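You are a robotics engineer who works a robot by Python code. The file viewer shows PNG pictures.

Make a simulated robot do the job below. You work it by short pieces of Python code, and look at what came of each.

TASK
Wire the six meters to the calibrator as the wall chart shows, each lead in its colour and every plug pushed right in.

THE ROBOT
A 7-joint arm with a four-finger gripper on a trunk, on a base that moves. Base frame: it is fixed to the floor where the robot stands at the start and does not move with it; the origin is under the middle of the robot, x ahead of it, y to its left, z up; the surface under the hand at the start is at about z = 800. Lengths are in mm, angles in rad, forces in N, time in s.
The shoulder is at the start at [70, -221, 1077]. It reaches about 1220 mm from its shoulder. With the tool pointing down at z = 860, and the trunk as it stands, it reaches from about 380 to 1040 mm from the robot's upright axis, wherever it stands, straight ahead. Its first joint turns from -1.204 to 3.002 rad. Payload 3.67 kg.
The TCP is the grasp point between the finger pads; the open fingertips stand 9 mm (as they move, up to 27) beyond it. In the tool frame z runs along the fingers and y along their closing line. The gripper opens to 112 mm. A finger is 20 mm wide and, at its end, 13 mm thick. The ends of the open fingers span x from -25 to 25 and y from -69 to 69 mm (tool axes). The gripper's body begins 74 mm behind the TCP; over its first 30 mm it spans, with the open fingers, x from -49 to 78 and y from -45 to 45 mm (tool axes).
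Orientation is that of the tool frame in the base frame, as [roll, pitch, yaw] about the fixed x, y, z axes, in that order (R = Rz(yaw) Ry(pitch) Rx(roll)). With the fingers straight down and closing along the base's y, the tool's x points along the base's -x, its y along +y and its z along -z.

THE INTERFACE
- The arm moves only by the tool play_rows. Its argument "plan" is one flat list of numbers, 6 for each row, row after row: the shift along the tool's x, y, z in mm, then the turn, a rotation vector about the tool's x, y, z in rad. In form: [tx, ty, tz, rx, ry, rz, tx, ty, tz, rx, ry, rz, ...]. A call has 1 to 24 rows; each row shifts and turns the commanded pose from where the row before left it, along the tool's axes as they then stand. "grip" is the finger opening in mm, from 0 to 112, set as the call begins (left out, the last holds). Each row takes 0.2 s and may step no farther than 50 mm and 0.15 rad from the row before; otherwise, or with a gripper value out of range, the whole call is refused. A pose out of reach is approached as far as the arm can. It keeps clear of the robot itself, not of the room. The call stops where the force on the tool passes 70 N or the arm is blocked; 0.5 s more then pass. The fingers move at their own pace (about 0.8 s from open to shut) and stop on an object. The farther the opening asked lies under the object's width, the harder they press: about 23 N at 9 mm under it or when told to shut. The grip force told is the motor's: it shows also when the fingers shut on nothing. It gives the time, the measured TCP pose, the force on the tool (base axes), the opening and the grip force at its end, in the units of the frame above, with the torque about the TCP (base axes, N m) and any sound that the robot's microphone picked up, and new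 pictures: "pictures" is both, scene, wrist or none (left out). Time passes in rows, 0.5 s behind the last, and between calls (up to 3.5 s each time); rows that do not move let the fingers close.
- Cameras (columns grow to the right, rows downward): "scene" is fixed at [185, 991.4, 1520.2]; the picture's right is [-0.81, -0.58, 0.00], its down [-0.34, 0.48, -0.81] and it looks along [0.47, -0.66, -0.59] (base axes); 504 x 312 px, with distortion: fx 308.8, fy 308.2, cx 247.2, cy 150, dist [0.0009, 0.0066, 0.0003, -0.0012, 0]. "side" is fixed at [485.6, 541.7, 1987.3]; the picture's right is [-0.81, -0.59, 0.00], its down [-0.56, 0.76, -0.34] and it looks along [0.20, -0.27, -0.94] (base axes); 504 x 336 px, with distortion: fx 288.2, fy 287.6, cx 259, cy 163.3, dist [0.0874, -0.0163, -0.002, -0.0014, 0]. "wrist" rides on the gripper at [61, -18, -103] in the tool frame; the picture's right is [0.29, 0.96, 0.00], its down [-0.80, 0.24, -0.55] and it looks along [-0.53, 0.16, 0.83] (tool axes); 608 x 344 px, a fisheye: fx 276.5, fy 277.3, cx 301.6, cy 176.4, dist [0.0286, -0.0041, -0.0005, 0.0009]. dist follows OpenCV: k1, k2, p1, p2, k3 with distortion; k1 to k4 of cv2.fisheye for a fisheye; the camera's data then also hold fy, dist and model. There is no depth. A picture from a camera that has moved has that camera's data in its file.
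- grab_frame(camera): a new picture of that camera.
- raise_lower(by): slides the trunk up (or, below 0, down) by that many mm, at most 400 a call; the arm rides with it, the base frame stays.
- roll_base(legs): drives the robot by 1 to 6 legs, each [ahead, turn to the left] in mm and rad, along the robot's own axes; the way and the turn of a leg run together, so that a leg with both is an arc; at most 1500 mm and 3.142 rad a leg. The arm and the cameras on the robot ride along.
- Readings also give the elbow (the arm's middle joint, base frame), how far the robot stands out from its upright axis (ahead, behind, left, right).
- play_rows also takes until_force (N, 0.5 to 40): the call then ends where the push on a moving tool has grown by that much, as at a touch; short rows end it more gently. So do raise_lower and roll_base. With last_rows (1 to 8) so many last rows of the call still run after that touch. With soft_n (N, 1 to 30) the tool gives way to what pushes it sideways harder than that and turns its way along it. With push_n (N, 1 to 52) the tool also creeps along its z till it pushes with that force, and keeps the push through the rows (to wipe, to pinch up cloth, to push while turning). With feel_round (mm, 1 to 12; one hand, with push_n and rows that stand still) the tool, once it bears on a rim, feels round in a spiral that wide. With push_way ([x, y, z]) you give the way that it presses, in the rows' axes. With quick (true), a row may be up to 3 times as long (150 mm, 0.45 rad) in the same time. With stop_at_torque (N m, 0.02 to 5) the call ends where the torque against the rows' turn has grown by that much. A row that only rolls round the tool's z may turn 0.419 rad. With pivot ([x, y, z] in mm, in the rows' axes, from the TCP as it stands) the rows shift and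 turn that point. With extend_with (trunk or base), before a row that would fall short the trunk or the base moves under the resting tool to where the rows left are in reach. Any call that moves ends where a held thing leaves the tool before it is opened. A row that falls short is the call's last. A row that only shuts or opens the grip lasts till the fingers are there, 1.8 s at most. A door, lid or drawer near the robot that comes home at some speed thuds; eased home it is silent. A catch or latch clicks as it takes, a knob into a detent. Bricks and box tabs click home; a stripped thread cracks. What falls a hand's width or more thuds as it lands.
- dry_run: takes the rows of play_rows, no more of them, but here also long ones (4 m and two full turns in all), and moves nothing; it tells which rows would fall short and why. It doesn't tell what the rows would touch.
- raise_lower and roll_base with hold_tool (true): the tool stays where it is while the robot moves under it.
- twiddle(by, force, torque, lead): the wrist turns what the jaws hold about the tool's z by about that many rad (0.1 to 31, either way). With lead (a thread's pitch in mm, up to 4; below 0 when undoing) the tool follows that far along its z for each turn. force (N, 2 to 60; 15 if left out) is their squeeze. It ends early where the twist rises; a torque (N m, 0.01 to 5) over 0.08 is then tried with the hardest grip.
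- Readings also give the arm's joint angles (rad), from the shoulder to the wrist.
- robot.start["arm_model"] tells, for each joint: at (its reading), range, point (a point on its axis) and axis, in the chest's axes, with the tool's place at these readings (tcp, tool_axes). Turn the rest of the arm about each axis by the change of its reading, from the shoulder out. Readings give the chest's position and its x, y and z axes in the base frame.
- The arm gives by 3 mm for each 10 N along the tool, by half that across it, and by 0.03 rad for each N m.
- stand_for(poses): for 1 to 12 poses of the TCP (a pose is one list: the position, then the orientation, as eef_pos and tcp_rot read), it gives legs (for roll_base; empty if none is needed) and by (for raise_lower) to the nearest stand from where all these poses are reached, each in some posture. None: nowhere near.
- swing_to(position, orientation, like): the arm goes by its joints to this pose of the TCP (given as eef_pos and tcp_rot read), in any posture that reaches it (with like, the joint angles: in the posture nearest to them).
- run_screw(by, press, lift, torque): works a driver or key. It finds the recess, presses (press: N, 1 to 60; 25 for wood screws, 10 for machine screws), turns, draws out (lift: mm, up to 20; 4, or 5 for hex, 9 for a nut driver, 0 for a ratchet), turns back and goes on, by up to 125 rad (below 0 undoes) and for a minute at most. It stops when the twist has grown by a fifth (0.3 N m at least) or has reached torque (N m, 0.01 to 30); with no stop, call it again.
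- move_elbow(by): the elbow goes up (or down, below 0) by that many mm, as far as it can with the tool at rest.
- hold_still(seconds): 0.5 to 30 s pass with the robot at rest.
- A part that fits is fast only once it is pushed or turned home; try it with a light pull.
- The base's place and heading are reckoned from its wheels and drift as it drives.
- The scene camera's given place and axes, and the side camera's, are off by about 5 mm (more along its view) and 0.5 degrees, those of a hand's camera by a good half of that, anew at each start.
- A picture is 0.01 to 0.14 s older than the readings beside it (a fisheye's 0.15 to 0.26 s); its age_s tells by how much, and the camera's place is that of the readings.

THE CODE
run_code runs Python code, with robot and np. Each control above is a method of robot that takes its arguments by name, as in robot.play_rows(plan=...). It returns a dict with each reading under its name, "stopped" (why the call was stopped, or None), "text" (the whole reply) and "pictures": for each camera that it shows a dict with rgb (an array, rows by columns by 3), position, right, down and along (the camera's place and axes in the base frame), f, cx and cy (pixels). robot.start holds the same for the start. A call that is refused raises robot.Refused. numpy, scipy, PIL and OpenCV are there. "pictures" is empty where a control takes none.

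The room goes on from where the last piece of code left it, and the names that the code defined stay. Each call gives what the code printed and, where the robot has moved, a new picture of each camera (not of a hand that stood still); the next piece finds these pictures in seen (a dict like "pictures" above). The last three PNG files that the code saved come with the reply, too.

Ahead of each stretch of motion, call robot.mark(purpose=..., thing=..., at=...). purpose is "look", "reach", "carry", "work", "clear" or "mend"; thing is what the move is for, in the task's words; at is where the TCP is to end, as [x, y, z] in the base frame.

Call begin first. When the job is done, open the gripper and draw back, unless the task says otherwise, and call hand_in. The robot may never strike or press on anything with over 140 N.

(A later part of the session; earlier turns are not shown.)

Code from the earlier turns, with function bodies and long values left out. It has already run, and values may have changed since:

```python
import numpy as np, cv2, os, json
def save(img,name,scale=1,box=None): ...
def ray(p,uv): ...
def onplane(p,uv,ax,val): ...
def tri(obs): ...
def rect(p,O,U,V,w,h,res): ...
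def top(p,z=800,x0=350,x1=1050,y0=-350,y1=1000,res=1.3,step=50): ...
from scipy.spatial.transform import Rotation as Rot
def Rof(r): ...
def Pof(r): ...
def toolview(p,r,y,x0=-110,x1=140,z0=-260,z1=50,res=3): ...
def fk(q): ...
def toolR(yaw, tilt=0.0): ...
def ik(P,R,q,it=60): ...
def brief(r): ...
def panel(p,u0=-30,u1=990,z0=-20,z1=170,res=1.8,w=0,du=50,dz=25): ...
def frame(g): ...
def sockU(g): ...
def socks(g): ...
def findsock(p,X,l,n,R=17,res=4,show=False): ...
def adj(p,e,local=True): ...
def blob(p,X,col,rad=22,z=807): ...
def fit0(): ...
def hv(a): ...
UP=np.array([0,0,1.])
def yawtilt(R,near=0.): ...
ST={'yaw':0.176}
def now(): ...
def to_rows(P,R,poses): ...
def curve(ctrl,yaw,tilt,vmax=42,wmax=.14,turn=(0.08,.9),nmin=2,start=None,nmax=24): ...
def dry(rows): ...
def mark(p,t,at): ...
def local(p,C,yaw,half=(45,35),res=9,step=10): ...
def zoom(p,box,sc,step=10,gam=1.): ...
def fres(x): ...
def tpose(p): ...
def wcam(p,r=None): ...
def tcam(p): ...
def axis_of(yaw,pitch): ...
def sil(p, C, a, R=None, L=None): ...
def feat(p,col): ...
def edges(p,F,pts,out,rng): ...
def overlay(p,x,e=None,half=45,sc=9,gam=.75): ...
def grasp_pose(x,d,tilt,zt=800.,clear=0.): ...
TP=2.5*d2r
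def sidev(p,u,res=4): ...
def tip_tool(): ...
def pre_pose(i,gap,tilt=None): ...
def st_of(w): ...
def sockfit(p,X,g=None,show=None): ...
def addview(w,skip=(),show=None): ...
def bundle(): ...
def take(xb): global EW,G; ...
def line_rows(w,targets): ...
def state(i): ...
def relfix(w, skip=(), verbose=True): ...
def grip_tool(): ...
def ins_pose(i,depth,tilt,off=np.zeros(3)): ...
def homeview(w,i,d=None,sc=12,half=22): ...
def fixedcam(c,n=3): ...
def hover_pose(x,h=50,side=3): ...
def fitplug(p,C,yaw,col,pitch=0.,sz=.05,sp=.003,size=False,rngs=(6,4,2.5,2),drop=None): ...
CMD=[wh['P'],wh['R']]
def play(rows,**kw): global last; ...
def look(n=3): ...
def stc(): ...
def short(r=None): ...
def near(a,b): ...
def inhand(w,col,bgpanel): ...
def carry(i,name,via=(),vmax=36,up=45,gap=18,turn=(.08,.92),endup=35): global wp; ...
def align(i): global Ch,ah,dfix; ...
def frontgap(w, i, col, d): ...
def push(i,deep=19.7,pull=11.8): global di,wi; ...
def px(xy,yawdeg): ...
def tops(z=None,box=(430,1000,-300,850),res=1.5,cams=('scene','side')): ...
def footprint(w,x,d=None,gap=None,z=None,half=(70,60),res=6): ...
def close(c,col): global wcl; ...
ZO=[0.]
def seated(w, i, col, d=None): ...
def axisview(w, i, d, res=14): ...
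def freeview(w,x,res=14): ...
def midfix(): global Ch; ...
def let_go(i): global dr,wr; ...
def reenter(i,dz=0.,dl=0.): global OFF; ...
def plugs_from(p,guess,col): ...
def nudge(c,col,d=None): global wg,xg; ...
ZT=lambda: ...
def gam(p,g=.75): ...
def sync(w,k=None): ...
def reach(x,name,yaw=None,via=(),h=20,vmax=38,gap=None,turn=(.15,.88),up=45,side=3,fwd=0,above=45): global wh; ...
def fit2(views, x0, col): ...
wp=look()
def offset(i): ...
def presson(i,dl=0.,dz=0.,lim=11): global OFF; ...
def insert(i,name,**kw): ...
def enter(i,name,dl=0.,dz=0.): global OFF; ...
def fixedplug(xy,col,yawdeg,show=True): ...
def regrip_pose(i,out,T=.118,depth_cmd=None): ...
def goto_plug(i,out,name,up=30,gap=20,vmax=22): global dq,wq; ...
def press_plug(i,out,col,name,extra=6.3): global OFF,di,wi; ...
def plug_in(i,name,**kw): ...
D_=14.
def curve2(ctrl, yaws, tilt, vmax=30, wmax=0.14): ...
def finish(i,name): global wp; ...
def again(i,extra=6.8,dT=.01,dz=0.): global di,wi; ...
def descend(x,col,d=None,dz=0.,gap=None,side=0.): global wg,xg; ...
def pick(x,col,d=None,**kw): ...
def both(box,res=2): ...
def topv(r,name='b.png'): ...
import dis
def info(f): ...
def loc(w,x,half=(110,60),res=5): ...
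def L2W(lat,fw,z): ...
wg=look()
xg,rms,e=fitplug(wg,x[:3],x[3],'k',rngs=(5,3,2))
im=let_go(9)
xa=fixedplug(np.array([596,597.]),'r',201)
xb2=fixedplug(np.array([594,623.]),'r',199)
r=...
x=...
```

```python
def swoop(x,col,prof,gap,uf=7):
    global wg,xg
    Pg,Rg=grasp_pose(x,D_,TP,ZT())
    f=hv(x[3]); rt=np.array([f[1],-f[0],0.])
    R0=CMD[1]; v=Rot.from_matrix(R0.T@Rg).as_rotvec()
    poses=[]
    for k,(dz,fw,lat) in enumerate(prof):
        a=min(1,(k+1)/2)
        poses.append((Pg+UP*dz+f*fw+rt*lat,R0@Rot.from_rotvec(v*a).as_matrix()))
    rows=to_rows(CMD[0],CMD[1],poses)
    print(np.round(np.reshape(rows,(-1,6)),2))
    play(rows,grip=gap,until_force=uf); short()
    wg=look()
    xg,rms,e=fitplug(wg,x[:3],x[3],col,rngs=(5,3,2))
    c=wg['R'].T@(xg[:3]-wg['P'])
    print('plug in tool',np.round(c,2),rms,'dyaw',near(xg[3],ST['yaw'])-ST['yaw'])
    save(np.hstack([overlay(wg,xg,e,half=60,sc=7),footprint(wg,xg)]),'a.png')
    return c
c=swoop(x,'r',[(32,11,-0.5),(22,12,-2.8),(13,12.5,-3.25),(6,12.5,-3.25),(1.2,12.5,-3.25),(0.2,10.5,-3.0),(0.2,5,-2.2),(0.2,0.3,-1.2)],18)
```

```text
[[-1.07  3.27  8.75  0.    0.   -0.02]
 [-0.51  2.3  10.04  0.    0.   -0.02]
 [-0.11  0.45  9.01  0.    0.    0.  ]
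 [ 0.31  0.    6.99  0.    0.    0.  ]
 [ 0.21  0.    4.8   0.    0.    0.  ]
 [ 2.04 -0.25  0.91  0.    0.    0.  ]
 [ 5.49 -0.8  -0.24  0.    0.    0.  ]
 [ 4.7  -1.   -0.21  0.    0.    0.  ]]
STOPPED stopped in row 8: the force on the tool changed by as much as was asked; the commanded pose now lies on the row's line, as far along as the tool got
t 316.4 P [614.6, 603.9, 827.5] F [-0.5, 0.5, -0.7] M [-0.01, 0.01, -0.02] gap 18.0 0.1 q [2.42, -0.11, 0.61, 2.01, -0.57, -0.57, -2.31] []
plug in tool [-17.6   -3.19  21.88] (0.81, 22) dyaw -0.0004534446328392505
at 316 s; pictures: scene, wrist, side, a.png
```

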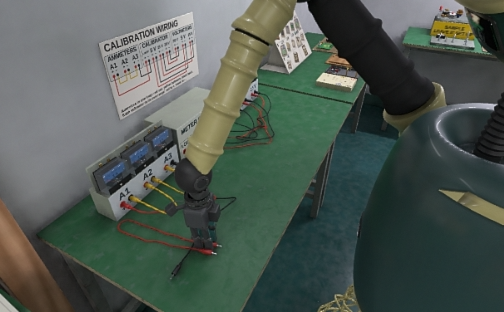

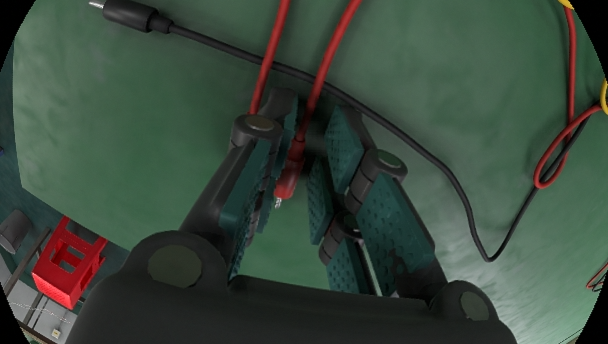

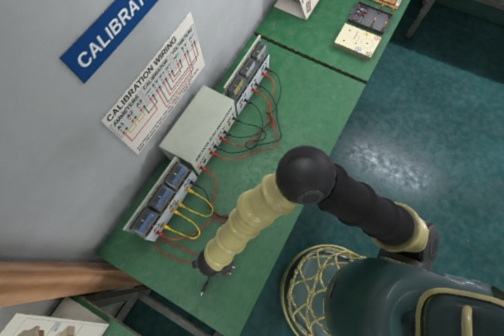

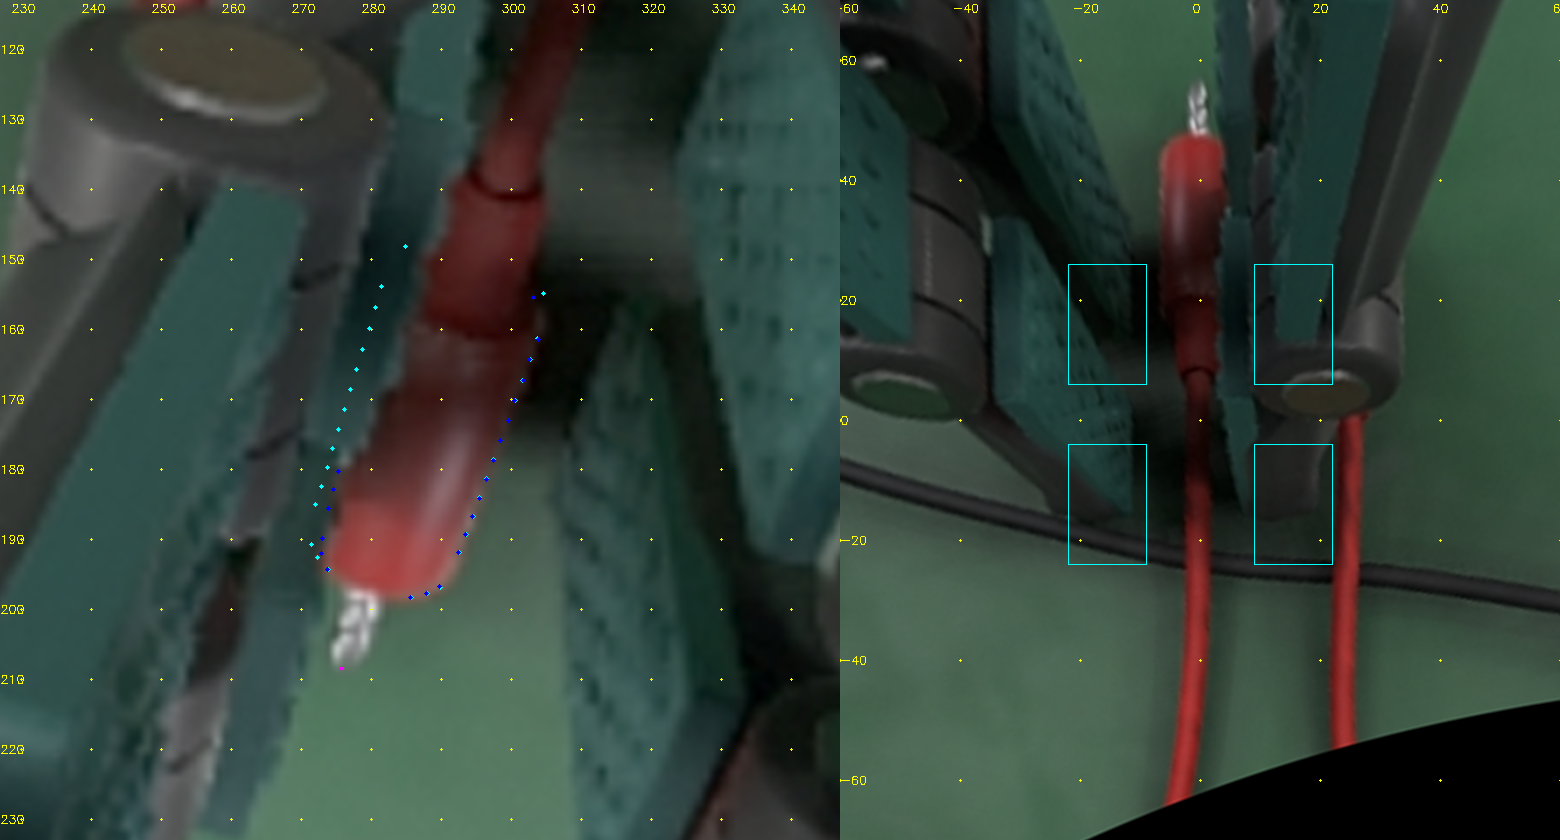

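```python
print(CMD[0],wg['P'],ZO)
rows=[[3.0,-0.9,-0.7,0,0,0],[3.3,-1.0,-0.1,0,0,0],[2.2,-0.4,0,0,0,0]]
play(rows); short()
wg=look()
xg,rms,e=fitplug(wg,xg[:3],xg[3],'r',rngs=(5,3,2))
c=wg['R'].T@(xg[:3]-wg['P'])
print('plug in tool',np.round(c,2),rms,'dyaw',near(xg[3],ST['yaw'])-ST['yaw'],wg['P'])
save(np.hstack([overlay(wg,xg,e,half=60,sc=7),footprint(wg,xg)]),'a.png')
```

```text
[614.6 603.9 827.5] [614.38471911 604.71683595 828.02852379] [np.float64(0.6593865145845257)]
t 317.9 P [621.7, 609.1, 828.4] F [-0.7, 0.2, 0.3] M [0.0, -0.03, 0.02] gap 18.0 0.1 q [2.41, -0.11, 0.61, 1.99, -0.57, -0.59, -2.31] []
plug in tool [-23.32  -2.17  21.98] (0.65, 21) dyaw 0.02013372946326708 [621.49993434 610.07669425 827.92572838]
at 318 s; pictures: scene, wrist, side, a.png
```

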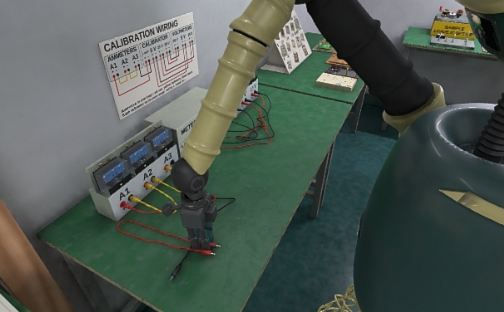

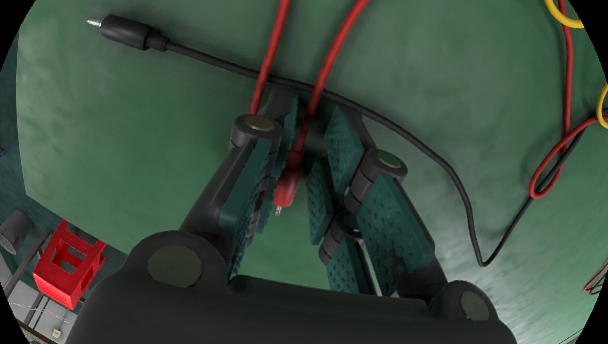

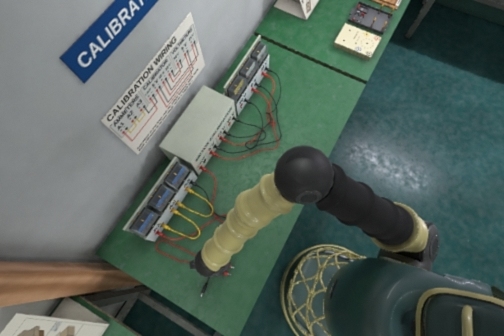

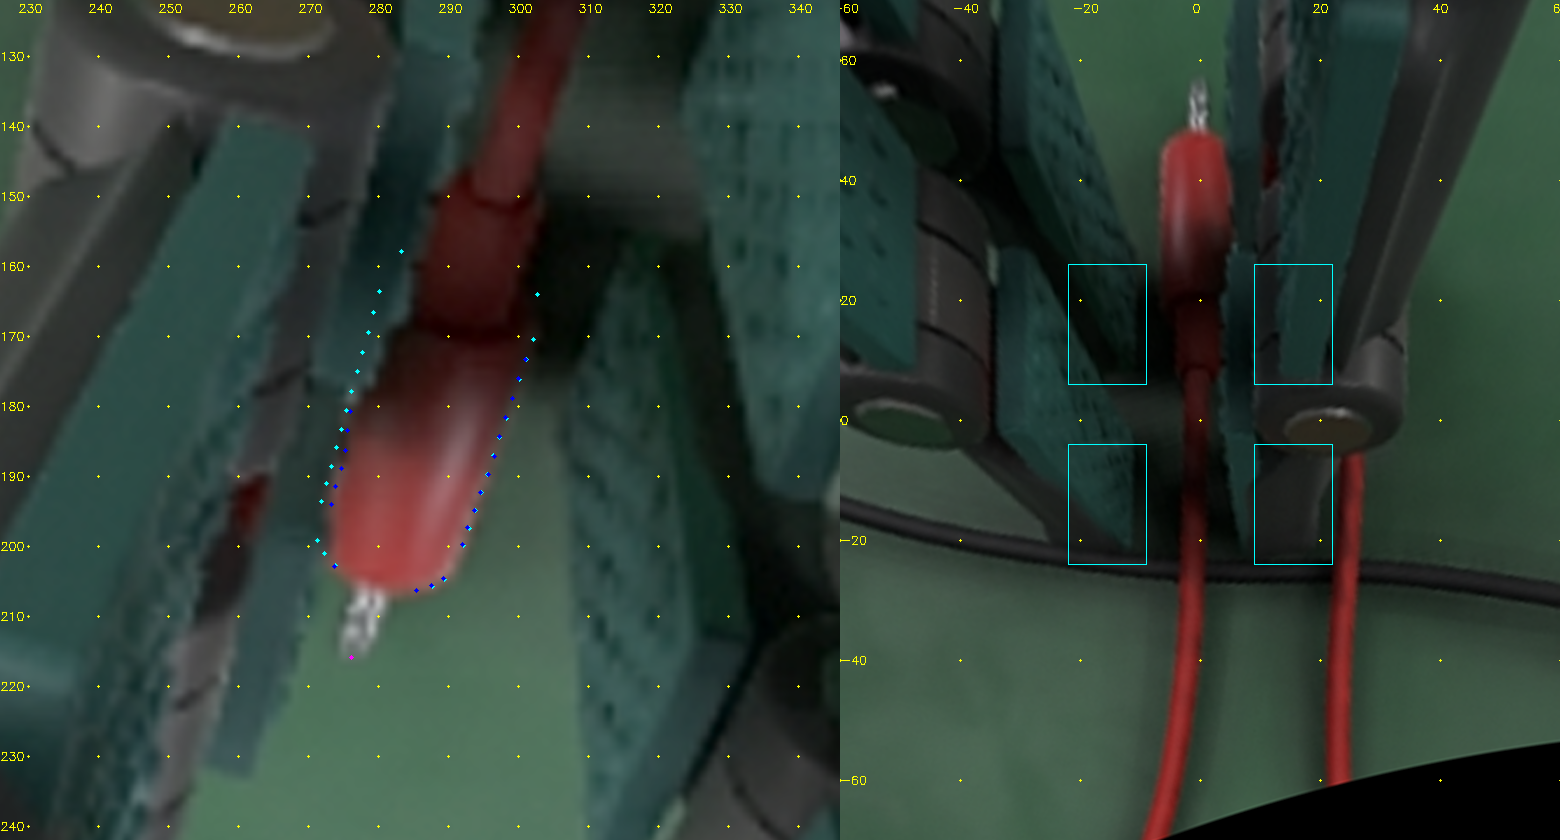

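```python
play([[2.2,-0.7,-0.05,0,0,0],[1.8,-0.5,-0.05,0,0,0]]); short()
wg=look()
xg,rms,e=fitplug(wg,xg[:3],xg[3],'r',rngs=(5,3,2))
c=wg['R'].T@(xg[:3]-wg['P'])
print('plug in tool',np.round(c,2),rms,'dyaw',near(xg[3],ST['yaw'])-ST['yaw'],wg['P'])
save(np.hstack([overlay(wg,xg,e,half=60,sc=7),footprint(wg,xg)]),'a.png')
if -29.5<c[0]<-24.4:
    print(close(c,'r'))
```

```text
t 318.8 P [624.4, 613.0, 828.4] F [0.4, -0.8, 0.1] M [0.02, 0.02, -0.03] gap 18.5 0.4 q [2.4, -0.11, 0.61, 1.98, -0.57, -0.6, -2.32] []
plug in tool [-27.08  -1.11  22.79] (0.13, 22) dyaw 0.017851105751582885 [624.91500754 613.13226293 828.52365725]
t 319.6 P [624.6, 612.9, 828.2] F [-0.5, -0.8, 0.4] M [-0.02, -0.03, -0.01] gap 12.2 22.9 q [2.4, -0.11, 0.61, 1.98, -0.57, -0.6, -2.32] []
  held [-27.21   0.    22.96] 0.044 zoff 0.56 fz 0.73 by picture [-27.36  -0.21  22.97] [-0.999 -0.008  0.044]
True
at 320 s; pictures: scene, wrist, side, a.png
```

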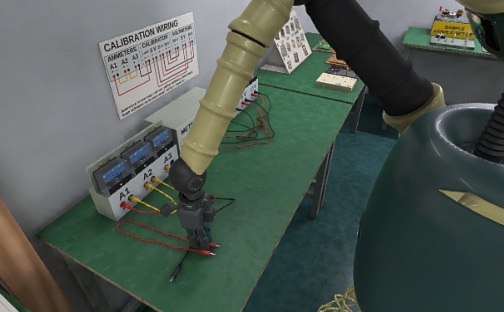

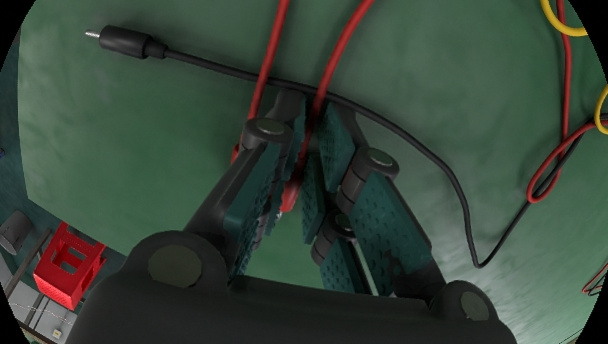

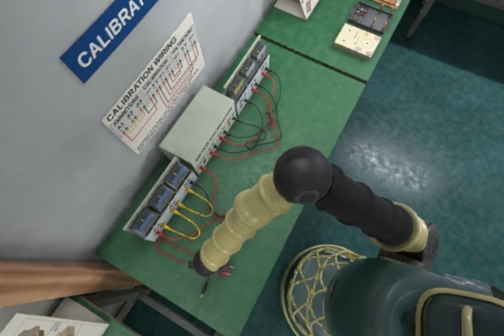

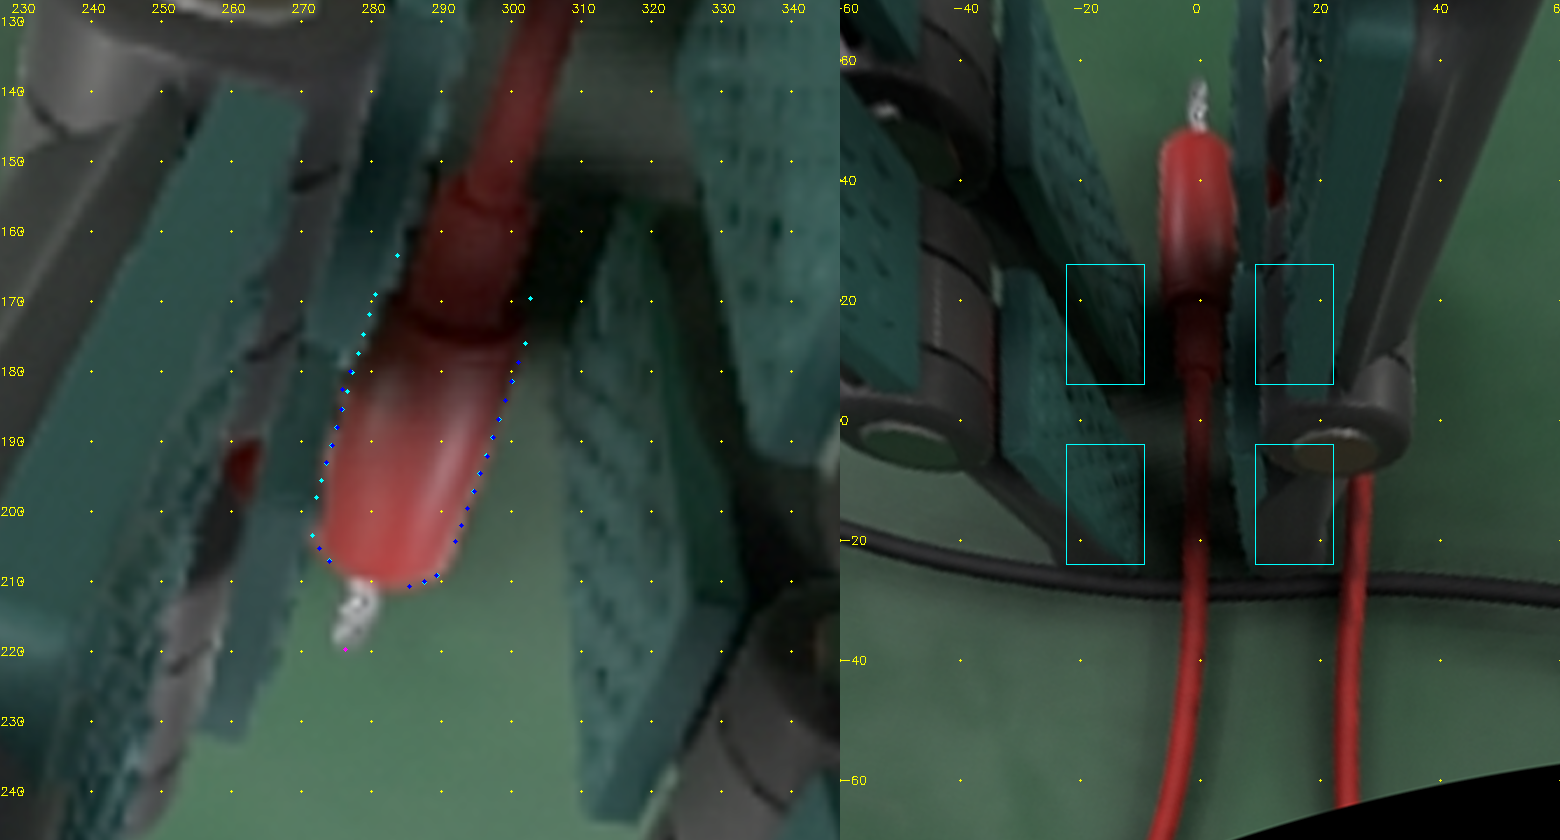

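```python
ok=plug_in(12,'red lead, plug into calibrator 30 V +',via=[[580,430,955],[600,70,960],[830,105,950]],vmax=36,up=100,endup=40,turn=(0.1,0.85))
print(ok)
topv((450,1000,-20,760),'b.png')
```

```text
t 327.5 P [882.8, 122.0, 862.8] F [-0.3, 0.5, -1.2] M [-0.03, 0.04, 0.02] gap 12.2 23.0 q [2.37, -0.01, -0.42, 1.74, 0.49, -0.69, -0.63] []
  seen ['L+', 'L-', 'C5+', 'C30+', 'V30+', 'V30-', 'V5+'] shift n/l/z [-0.72  0.18 -0.64] res px 0.27
  in hand [-27.2   -0.26  22.96] [-0.999 -0.005  0.044] was [-27.21   0.    22.96]
  track err [ 1.88  1.68 -0.33] [0.0002 0.0025 0.0053]
t 329.2 P [902.7, 121.5, 864.4] F [-4.8, 0.9, 1.1] M [0.02, 0.05, 0.04] gap 12.2 22.3 q [2.34, -0.01, -0.42, 1.69, 0.49, -0.71, -0.61] []
  seen ['L+', 'L-', 'C5+', 'C5-', 'V30+', 'V30-', 'V5+'] shift n/l/z [-0.85 -1.87  0.39] res px 0.3
  tip in/right/up [ 3.22 -0.19  1.27] F [-4.7 -1.5  1.1]
t 332.5 P [911.7, 124.6, 861.7] F [3.6, 0.1, -4.0] M [0.0, 0.15, 0.02] gap 12.2 22.7 q [2.36, 0.02, -0.39, 1.72, 0.51, -0.61, -0.64] ['heard: snap']
  seen ['L+', 'L-', 'C5+', 'C5-', 'V30+', 'V30-', 'V5+'] shift n/l/z [-0.75  0.04 -0.15] res px 0.12
  T 0.127 tip in/right/up [14.88 -0.54  2.65] F [ 3.6  0.3 -4. ] Ml -0.149 shoulder gap (np.float64(-0.15), np.float64(10.0), np.float64(6.1), 25)
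True
at 333 s; pictures: scene, wrist, side, a.png, b.png
```

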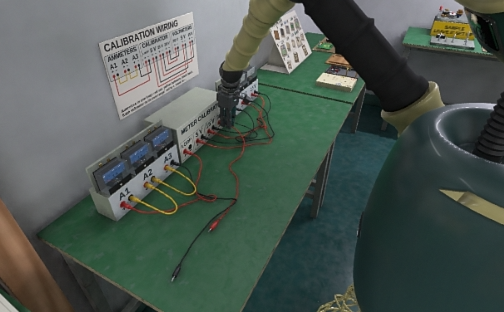

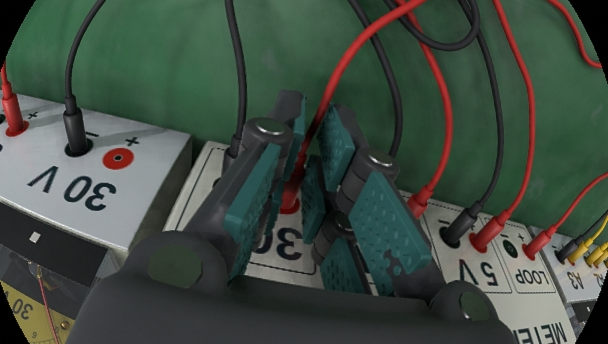

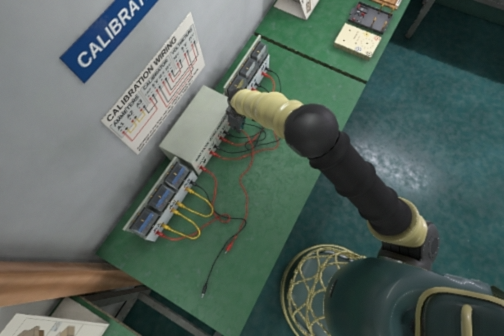

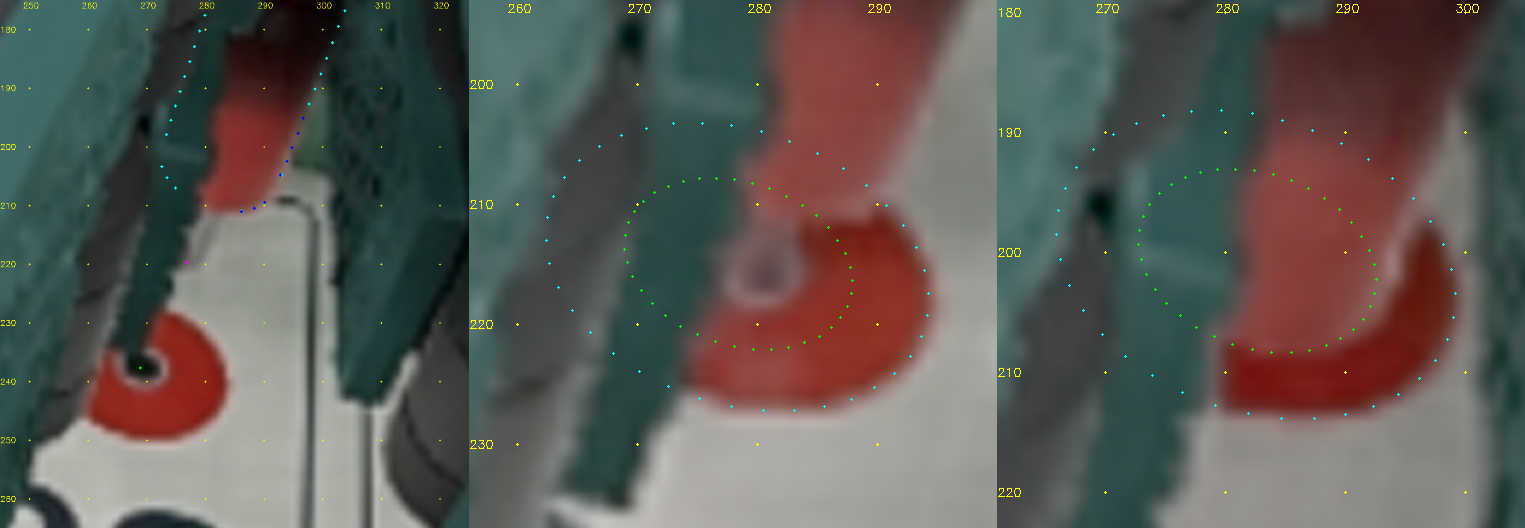

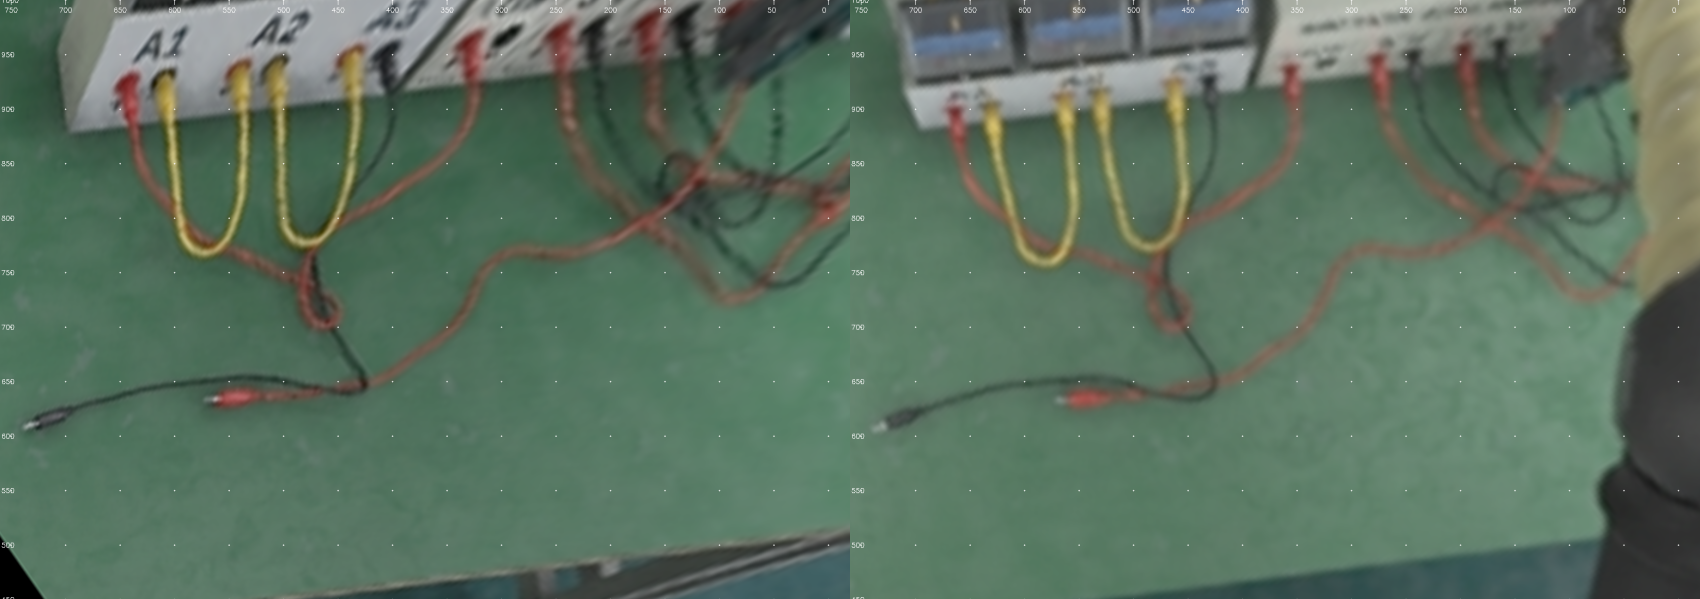

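```python
im=let_go(12)
save(im,'b.png')
x0=fixedplug(np.array([617,710.]),'k',109)
r=reach(x0,'black loop lead, other plug',via=[[760,380,955]],h=40,side=6,above=30,vmax=44,up=50)
print(r)
if r is not False:
    x,rms,e=fitplug(wh,x0[:3],x0[3],'k',rngs=(10,6,3,2))
    print(x,rms,np.degrees(x[3]))
    save(np.hstack([overlay(wh,x,e,half=60,sc=7),footprint(wh,x)]),'a.png')
```

```text
t 334.0 P [911.5, 124.9, 861.8] F [0.6, -0.4, -0.6] M [-0.02, -0.04, 0.02] gap 22.0 0.1 q [2.36, 0.02, -0.39, 1.72, 0.51, -0.62, -0.64] []
  seen ['L+', 'L-', 'C5+', 'C5-', 'V30+', 'V30-', 'V5+'] shift n/l/z [-0.49  0.65  0.49] res px 0.21
  released gap (np.float64(0.05), np.float64(10.2), np.float64(6.1), 21)
C30+ view from normal 45.1 e1 l/z [0.16 0.99] e2 l/z [ 0.99 -0.16] dist 162
  blobs [615.68131502 713.89938882 807.        ] [616.28866859 712.02396702 807.        ]
t 339.4 P [631.6, 691.7, 868.2] F [-0.8, -1.0, 0.3] M [-0.01, 0.01, -0.02] gap 22.0 0.1 q [2.39, -0.13, 0.73, 1.86, -0.59, -0.68, -0.61] []
  track err [1.73 1.66 0.09] [ 0.0012 -0.0033 -0.0059]
True
[616.95414556 714.02964387 806.93798694   1.93312225  -0.00020835   5.98650666  24.99466536] (0.23, 32) 110.75974624982916
at 339 s; pictures: scene, wrist, side, b.png, a.png
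```

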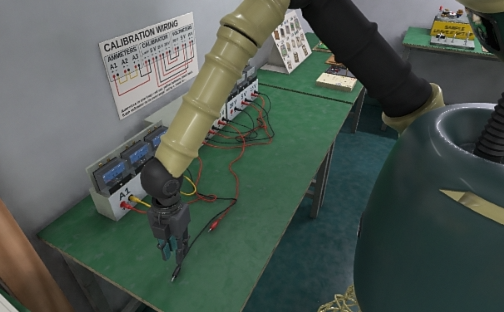

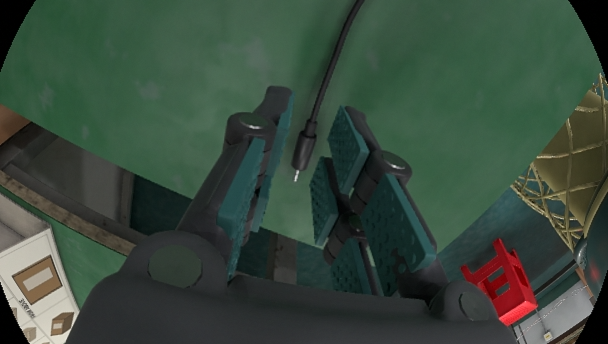

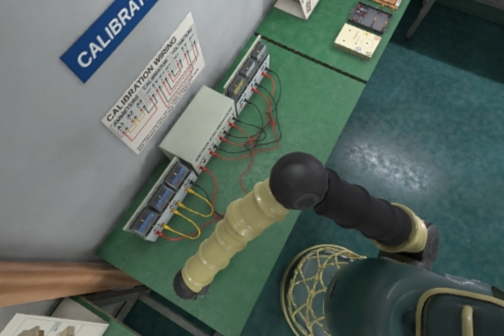

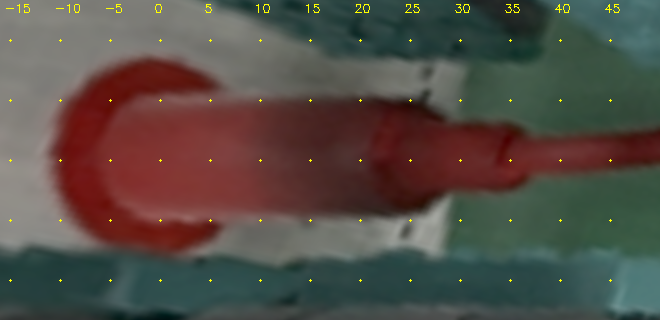

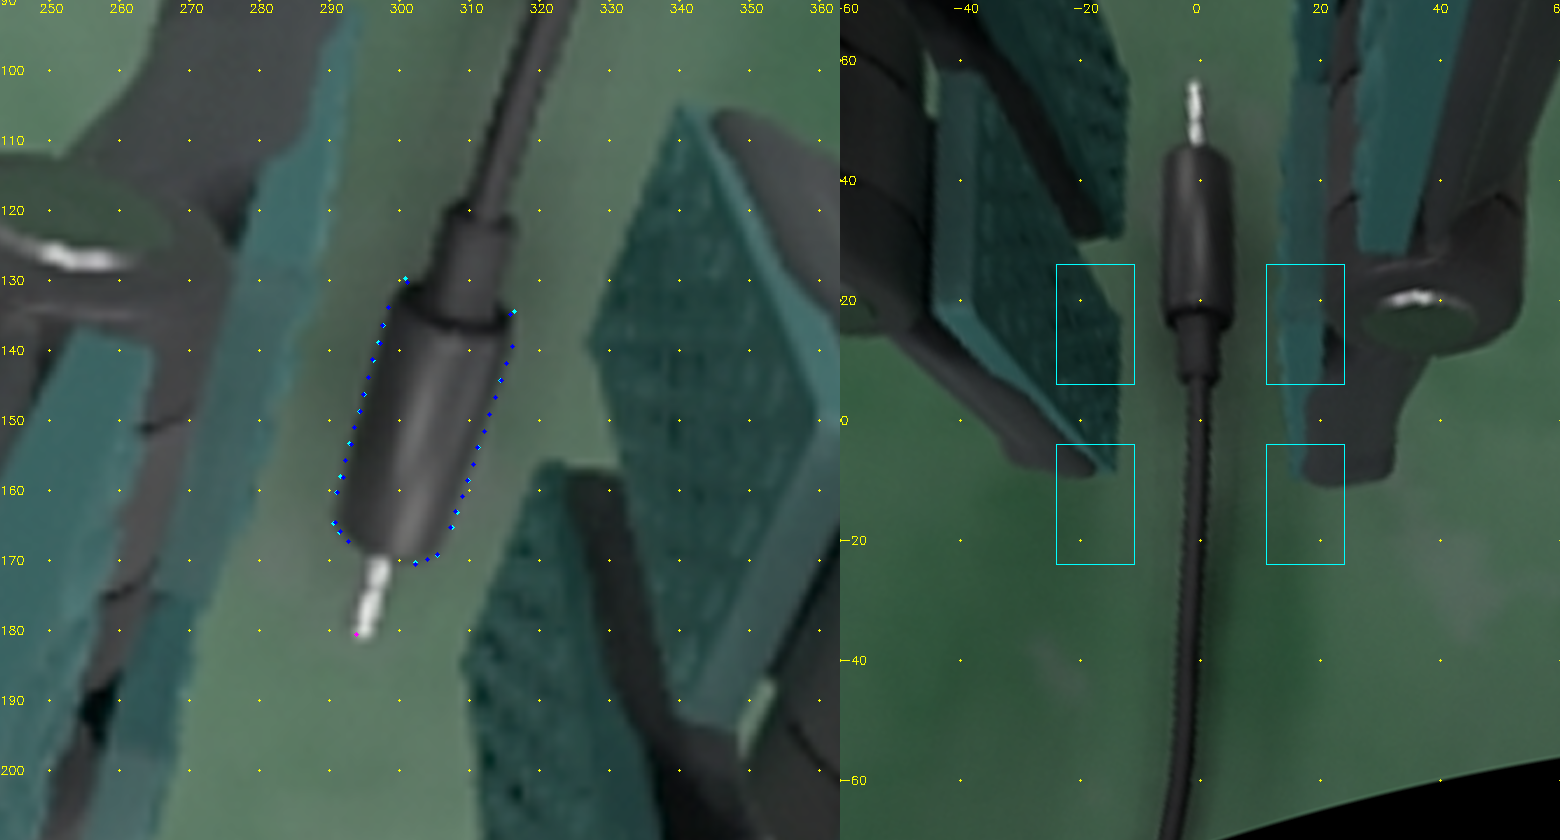

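```python
ok=pick(x,'k')
print(ok)
if ok:
    ok=plug_in(7,'black loop lead, plug into calibrator LOOP -',via=[[685,610,960],[775,440,975],[835,322,945]],vmax=32,up=60,endup=35)
    print(ok)
    topv((450,1000,-20,760),'b.png')
```

```text
t 340.8 P [626.4, 687.6, 828.6] F [0.2, 0.0, 0.7] M [-0.05, 0.02, -0.03] gap 22.0 0.0 q [2.35, -0.16, 0.7, 1.87, -0.62, -0.62, -0.62] []
  plug in tool [-26.5    0.61  22.33] (0.24, 32) dyaw 0.004 z 828.06 aim 828.21
t 341.3 P [626.9, 688.3, 827.9] F [-0.3, 1.4, -0.5] M [0.0, 0.04, -0.01] gap 12.3 22.9 q [2.35, -0.16, 0.7, 1.87, -0.62, -0.62, -0.62] []
  held [-25.9    0.    22.13] 0.044 zoff -0.48 fz 0.27 by picture [-26.73  -0.31  22.16] [-0.999 -0.006  0.044]
True
t 345.8 P [862.0, 321.6, 862.0] F [-0.2, 0.3, 0.8] M [0.01, 0.05, 0.05] gap 12.3 22.8 q [2.43, 0.08, 0.06, 1.8, -0.18, -0.6, 0.19] []
  seen ['L-', 'C5-', 'C15+', 'C15-', 'C30+'] shift n/l/z [-4.06 -0.04  0.56] res px 0.48
  in hand [-27.03  -0.8   22.18] [-0.999  0.002  0.044] was [-25.9    0.    22.13]
  track err [ 4.01  0.27 -0.71] [ 0.0021  0.0024 -0.0002]
False
at 346 s; pictures: scene, wrist, side, a.png, b.png
```

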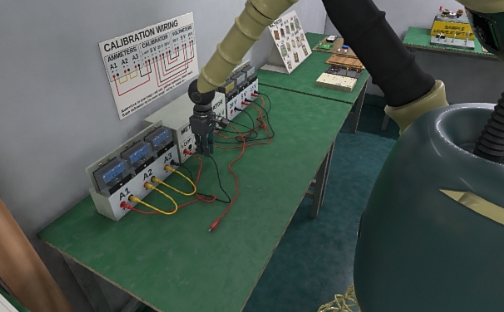

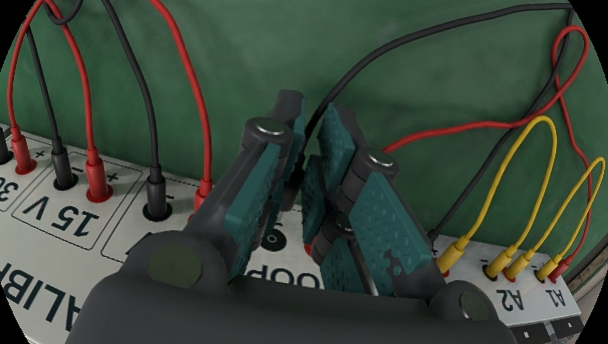

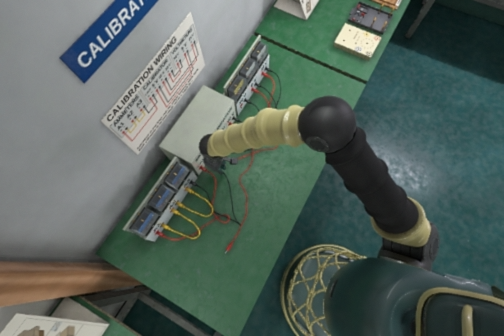

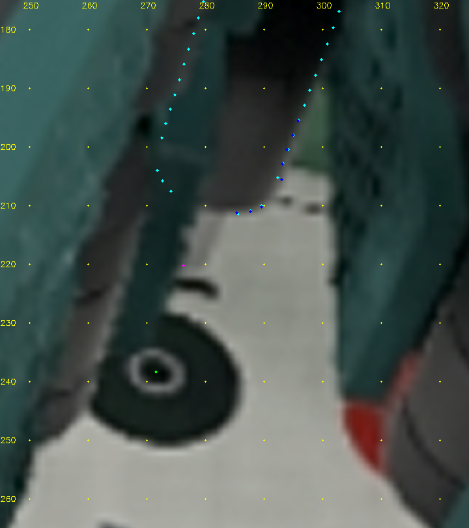

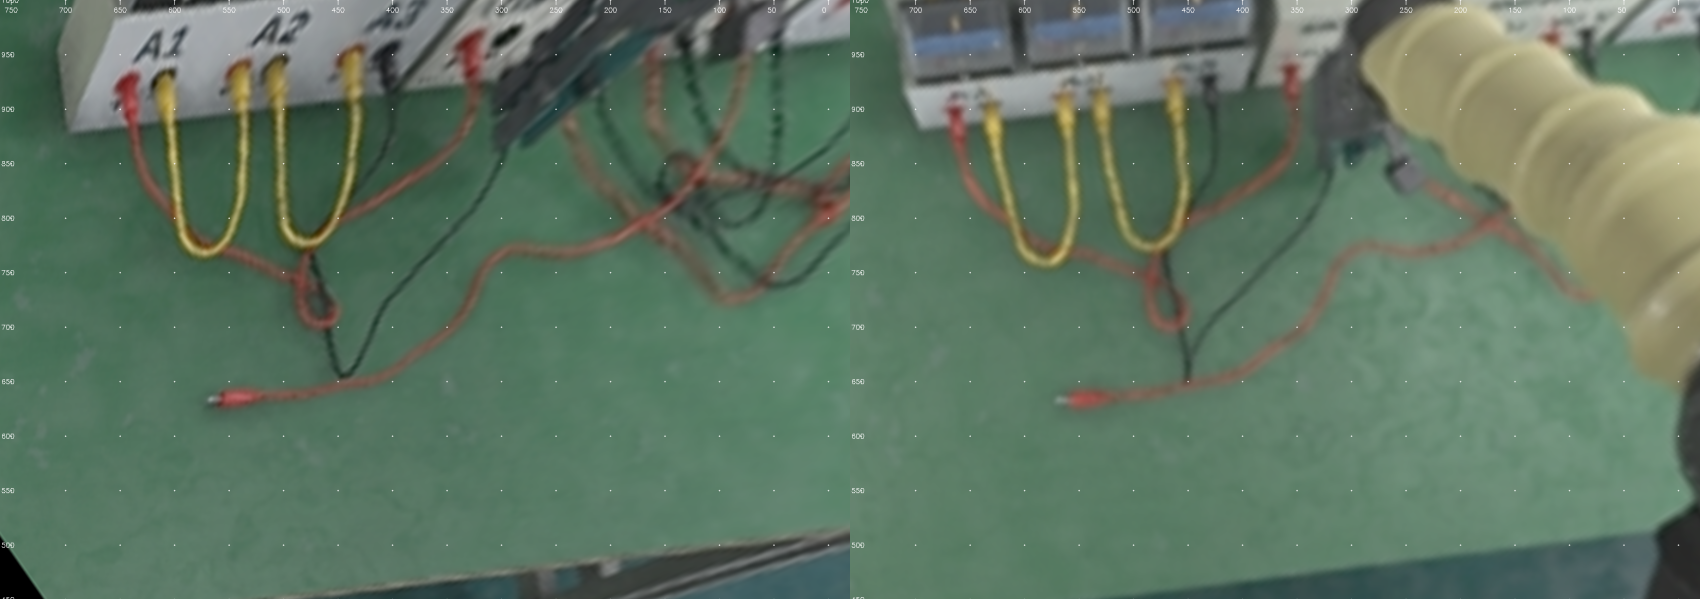

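```python
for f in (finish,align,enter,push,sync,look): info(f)
def pd(f):
    out=[]
    for ins in dis.get_instructions(f):
        if ins.opname in ('RESUME','CACHE','PUSH_NULL'): continue
        out.append((ins.argrepr or str(ins.arg if ins.arg is not None else ''))+('' if ins.opname.startswith('LOAD') else '<'+ins.opname.replace('BINARY_','B').replace('STORE_','S').replace('POP_JUMP_IF_','PJ')+'>'))
    print(f.__name__,' '.join(out).replace(' + NULL',''))
for f in (finish,align,enter,sync): pd(f)
```

```text
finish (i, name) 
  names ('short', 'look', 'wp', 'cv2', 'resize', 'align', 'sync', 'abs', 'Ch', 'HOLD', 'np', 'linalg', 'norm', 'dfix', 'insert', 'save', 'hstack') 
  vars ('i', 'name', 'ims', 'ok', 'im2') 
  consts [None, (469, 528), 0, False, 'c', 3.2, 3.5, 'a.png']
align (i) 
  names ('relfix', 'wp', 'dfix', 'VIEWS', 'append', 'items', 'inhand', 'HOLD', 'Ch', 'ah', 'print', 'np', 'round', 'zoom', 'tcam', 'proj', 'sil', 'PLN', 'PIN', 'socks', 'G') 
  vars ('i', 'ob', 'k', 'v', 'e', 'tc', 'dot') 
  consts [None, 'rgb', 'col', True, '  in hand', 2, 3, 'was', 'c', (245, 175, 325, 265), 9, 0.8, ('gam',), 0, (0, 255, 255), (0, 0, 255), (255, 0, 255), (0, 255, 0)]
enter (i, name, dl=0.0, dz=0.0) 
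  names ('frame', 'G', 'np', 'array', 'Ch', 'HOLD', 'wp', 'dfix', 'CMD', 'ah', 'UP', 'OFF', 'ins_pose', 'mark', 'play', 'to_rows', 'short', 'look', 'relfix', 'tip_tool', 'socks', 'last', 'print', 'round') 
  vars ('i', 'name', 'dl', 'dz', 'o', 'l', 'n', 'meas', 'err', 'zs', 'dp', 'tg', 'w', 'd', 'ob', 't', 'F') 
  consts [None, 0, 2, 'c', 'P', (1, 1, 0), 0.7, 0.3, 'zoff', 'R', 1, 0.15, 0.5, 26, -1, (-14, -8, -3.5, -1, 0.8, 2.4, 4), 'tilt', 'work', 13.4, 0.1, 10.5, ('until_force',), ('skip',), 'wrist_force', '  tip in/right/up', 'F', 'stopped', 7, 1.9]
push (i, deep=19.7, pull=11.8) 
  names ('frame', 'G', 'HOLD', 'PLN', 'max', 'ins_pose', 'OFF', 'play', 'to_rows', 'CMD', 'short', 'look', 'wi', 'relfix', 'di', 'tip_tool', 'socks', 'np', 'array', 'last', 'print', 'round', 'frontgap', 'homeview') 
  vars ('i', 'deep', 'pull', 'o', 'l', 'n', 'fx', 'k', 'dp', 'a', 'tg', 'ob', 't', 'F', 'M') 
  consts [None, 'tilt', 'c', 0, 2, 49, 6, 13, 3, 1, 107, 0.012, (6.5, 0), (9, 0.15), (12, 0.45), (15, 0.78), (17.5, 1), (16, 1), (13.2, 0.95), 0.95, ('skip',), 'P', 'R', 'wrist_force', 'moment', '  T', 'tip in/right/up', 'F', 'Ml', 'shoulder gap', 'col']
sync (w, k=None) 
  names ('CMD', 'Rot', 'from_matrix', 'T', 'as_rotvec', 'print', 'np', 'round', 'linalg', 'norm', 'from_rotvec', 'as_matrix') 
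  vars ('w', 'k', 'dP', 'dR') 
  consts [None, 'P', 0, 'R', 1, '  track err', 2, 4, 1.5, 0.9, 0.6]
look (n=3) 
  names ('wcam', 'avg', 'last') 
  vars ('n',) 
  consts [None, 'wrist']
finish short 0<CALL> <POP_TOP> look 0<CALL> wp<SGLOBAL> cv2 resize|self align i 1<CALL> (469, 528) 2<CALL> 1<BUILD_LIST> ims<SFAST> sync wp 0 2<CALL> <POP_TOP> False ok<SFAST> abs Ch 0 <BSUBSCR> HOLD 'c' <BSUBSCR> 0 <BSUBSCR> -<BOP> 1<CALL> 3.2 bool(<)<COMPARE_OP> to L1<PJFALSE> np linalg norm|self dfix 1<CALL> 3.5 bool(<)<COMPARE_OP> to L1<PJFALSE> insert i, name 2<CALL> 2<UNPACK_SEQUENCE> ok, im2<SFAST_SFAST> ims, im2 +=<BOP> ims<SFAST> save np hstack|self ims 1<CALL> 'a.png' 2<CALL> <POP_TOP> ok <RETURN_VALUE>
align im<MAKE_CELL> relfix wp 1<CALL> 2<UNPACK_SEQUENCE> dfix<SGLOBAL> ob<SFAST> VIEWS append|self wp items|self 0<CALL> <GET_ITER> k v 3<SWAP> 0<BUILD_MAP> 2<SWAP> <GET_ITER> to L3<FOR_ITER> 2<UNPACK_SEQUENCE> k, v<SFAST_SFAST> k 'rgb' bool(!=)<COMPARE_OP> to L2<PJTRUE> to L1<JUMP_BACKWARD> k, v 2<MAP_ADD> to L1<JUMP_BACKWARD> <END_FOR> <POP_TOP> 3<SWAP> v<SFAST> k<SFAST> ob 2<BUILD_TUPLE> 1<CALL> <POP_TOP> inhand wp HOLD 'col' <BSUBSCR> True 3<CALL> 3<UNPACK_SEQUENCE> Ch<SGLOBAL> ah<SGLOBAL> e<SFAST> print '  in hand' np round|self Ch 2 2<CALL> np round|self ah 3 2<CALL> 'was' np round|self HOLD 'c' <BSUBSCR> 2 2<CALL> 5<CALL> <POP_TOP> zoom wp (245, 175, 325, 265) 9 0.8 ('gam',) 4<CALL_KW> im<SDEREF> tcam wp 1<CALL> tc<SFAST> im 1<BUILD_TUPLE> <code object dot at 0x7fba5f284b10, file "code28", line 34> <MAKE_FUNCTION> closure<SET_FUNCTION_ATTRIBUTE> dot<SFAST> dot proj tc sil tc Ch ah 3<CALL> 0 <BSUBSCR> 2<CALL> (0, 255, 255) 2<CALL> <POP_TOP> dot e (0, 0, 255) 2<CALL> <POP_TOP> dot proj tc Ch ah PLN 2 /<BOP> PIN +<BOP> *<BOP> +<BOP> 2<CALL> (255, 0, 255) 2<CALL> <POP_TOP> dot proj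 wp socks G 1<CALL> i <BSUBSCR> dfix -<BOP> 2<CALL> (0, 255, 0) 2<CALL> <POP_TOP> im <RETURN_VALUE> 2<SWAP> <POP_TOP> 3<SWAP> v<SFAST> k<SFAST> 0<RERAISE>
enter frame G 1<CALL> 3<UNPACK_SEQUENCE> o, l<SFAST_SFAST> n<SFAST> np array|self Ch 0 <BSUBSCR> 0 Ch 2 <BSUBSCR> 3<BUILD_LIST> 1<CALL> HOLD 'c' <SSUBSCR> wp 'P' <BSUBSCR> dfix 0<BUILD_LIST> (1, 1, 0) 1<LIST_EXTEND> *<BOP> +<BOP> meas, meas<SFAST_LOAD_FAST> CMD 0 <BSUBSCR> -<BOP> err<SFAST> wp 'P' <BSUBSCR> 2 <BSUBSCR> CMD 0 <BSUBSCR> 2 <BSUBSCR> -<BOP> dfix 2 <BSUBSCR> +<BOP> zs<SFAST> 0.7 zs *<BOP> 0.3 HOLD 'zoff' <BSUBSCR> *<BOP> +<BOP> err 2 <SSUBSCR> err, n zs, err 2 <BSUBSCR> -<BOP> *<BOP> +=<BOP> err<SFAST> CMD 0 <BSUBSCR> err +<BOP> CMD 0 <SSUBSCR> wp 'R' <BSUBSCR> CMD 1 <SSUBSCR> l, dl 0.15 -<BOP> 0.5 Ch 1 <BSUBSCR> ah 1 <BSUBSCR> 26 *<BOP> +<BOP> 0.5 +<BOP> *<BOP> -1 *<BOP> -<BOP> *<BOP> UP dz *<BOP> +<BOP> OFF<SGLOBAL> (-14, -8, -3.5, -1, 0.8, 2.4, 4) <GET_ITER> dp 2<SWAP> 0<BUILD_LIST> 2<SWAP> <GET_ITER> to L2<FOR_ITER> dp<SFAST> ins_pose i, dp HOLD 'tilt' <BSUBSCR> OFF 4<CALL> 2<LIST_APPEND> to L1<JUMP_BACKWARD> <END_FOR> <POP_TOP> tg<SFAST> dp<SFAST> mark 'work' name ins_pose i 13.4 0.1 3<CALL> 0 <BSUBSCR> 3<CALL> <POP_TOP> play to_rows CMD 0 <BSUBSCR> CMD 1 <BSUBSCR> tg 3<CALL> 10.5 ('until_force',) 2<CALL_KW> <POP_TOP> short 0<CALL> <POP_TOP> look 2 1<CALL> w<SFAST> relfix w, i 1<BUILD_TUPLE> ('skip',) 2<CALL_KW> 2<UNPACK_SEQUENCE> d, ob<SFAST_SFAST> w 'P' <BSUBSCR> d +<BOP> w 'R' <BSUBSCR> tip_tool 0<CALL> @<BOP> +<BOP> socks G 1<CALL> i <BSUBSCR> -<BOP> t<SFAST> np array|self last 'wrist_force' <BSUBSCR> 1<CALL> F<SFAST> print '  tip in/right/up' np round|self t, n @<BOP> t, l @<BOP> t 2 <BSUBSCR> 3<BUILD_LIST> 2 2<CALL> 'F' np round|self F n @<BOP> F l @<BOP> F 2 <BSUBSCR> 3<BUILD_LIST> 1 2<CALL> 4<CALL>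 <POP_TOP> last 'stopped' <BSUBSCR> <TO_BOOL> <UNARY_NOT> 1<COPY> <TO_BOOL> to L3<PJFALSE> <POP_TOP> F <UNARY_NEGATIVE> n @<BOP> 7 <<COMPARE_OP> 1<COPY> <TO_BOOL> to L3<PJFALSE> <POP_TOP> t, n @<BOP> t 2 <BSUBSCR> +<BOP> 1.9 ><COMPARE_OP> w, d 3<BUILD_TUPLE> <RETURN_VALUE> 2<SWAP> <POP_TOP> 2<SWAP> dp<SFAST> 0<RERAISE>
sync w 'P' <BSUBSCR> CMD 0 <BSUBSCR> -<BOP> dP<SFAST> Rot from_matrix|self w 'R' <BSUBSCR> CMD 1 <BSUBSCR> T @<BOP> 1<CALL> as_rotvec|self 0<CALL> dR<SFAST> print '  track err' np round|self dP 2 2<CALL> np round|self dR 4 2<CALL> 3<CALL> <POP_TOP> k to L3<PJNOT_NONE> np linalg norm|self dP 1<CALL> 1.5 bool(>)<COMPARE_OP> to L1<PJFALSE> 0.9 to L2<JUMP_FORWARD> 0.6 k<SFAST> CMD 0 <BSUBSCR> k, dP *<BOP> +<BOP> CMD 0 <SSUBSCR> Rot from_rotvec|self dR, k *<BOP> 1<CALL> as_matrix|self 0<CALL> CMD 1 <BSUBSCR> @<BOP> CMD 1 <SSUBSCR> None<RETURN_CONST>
at 346 s; pictures: none, as the robot has not moved
```

```python
print(CMD[0],wp['P']+dfix)
ok,ims=insert(7,'black loop lead, plug into calibrator LOOP -')
print(ok)
save(np.hstack(ims),'a.png')
```

```text
[857.31897942 321.84129638 862.3018187 ] [857.2855558  321.65510379 862.14415375]
t 347.6 P [879.3, 324.2, 863.2] F [-1.9, -0.5, 0.3] M [-0.04, -0.04, -0.06] gap 12.3 23.0 q [2.41, 0.08, 0.06, 1.74, -0.18, -0.63, 0.19] []
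  seen ['A2+', 'A3+', 'C5-', 'C15+', 'C15-', 'C30+'] shift n/l/z [-1.63 -0.53  0.83] res px 1.13
  tip in/right/up [ 3.76 -0.14  1.3 ] F [-1.9  0.3  0.3]
t 349.7 P [887.6, 326.2, 861.1] F [3.4, 0.6, -2.3] M [-0.03, 0.1, 0.03] gap 12.3 23.0 q [2.42, 0.07, 0.05, 1.77, -0.18, -0.52, 0.2] ['heard: snap']
  seen ['A2+', 'A2-', 'A3+', 'C5+', 'C5-', 'C15+', 'C15-', 'C30+'] shift n/l/z [0.71 0.04 0.46] res px 0.39
  T 0.129 tip in/right/up [15.72 -0.48  2.74] F [ 3.4 -0.2 -2.3] Ml -0.103 shoulder gap (np.float64(0.26), np.float64(10.0), np.float64(5.7), 33)
True
at 350 s; pictures: scene, wrist, side, a.png
```

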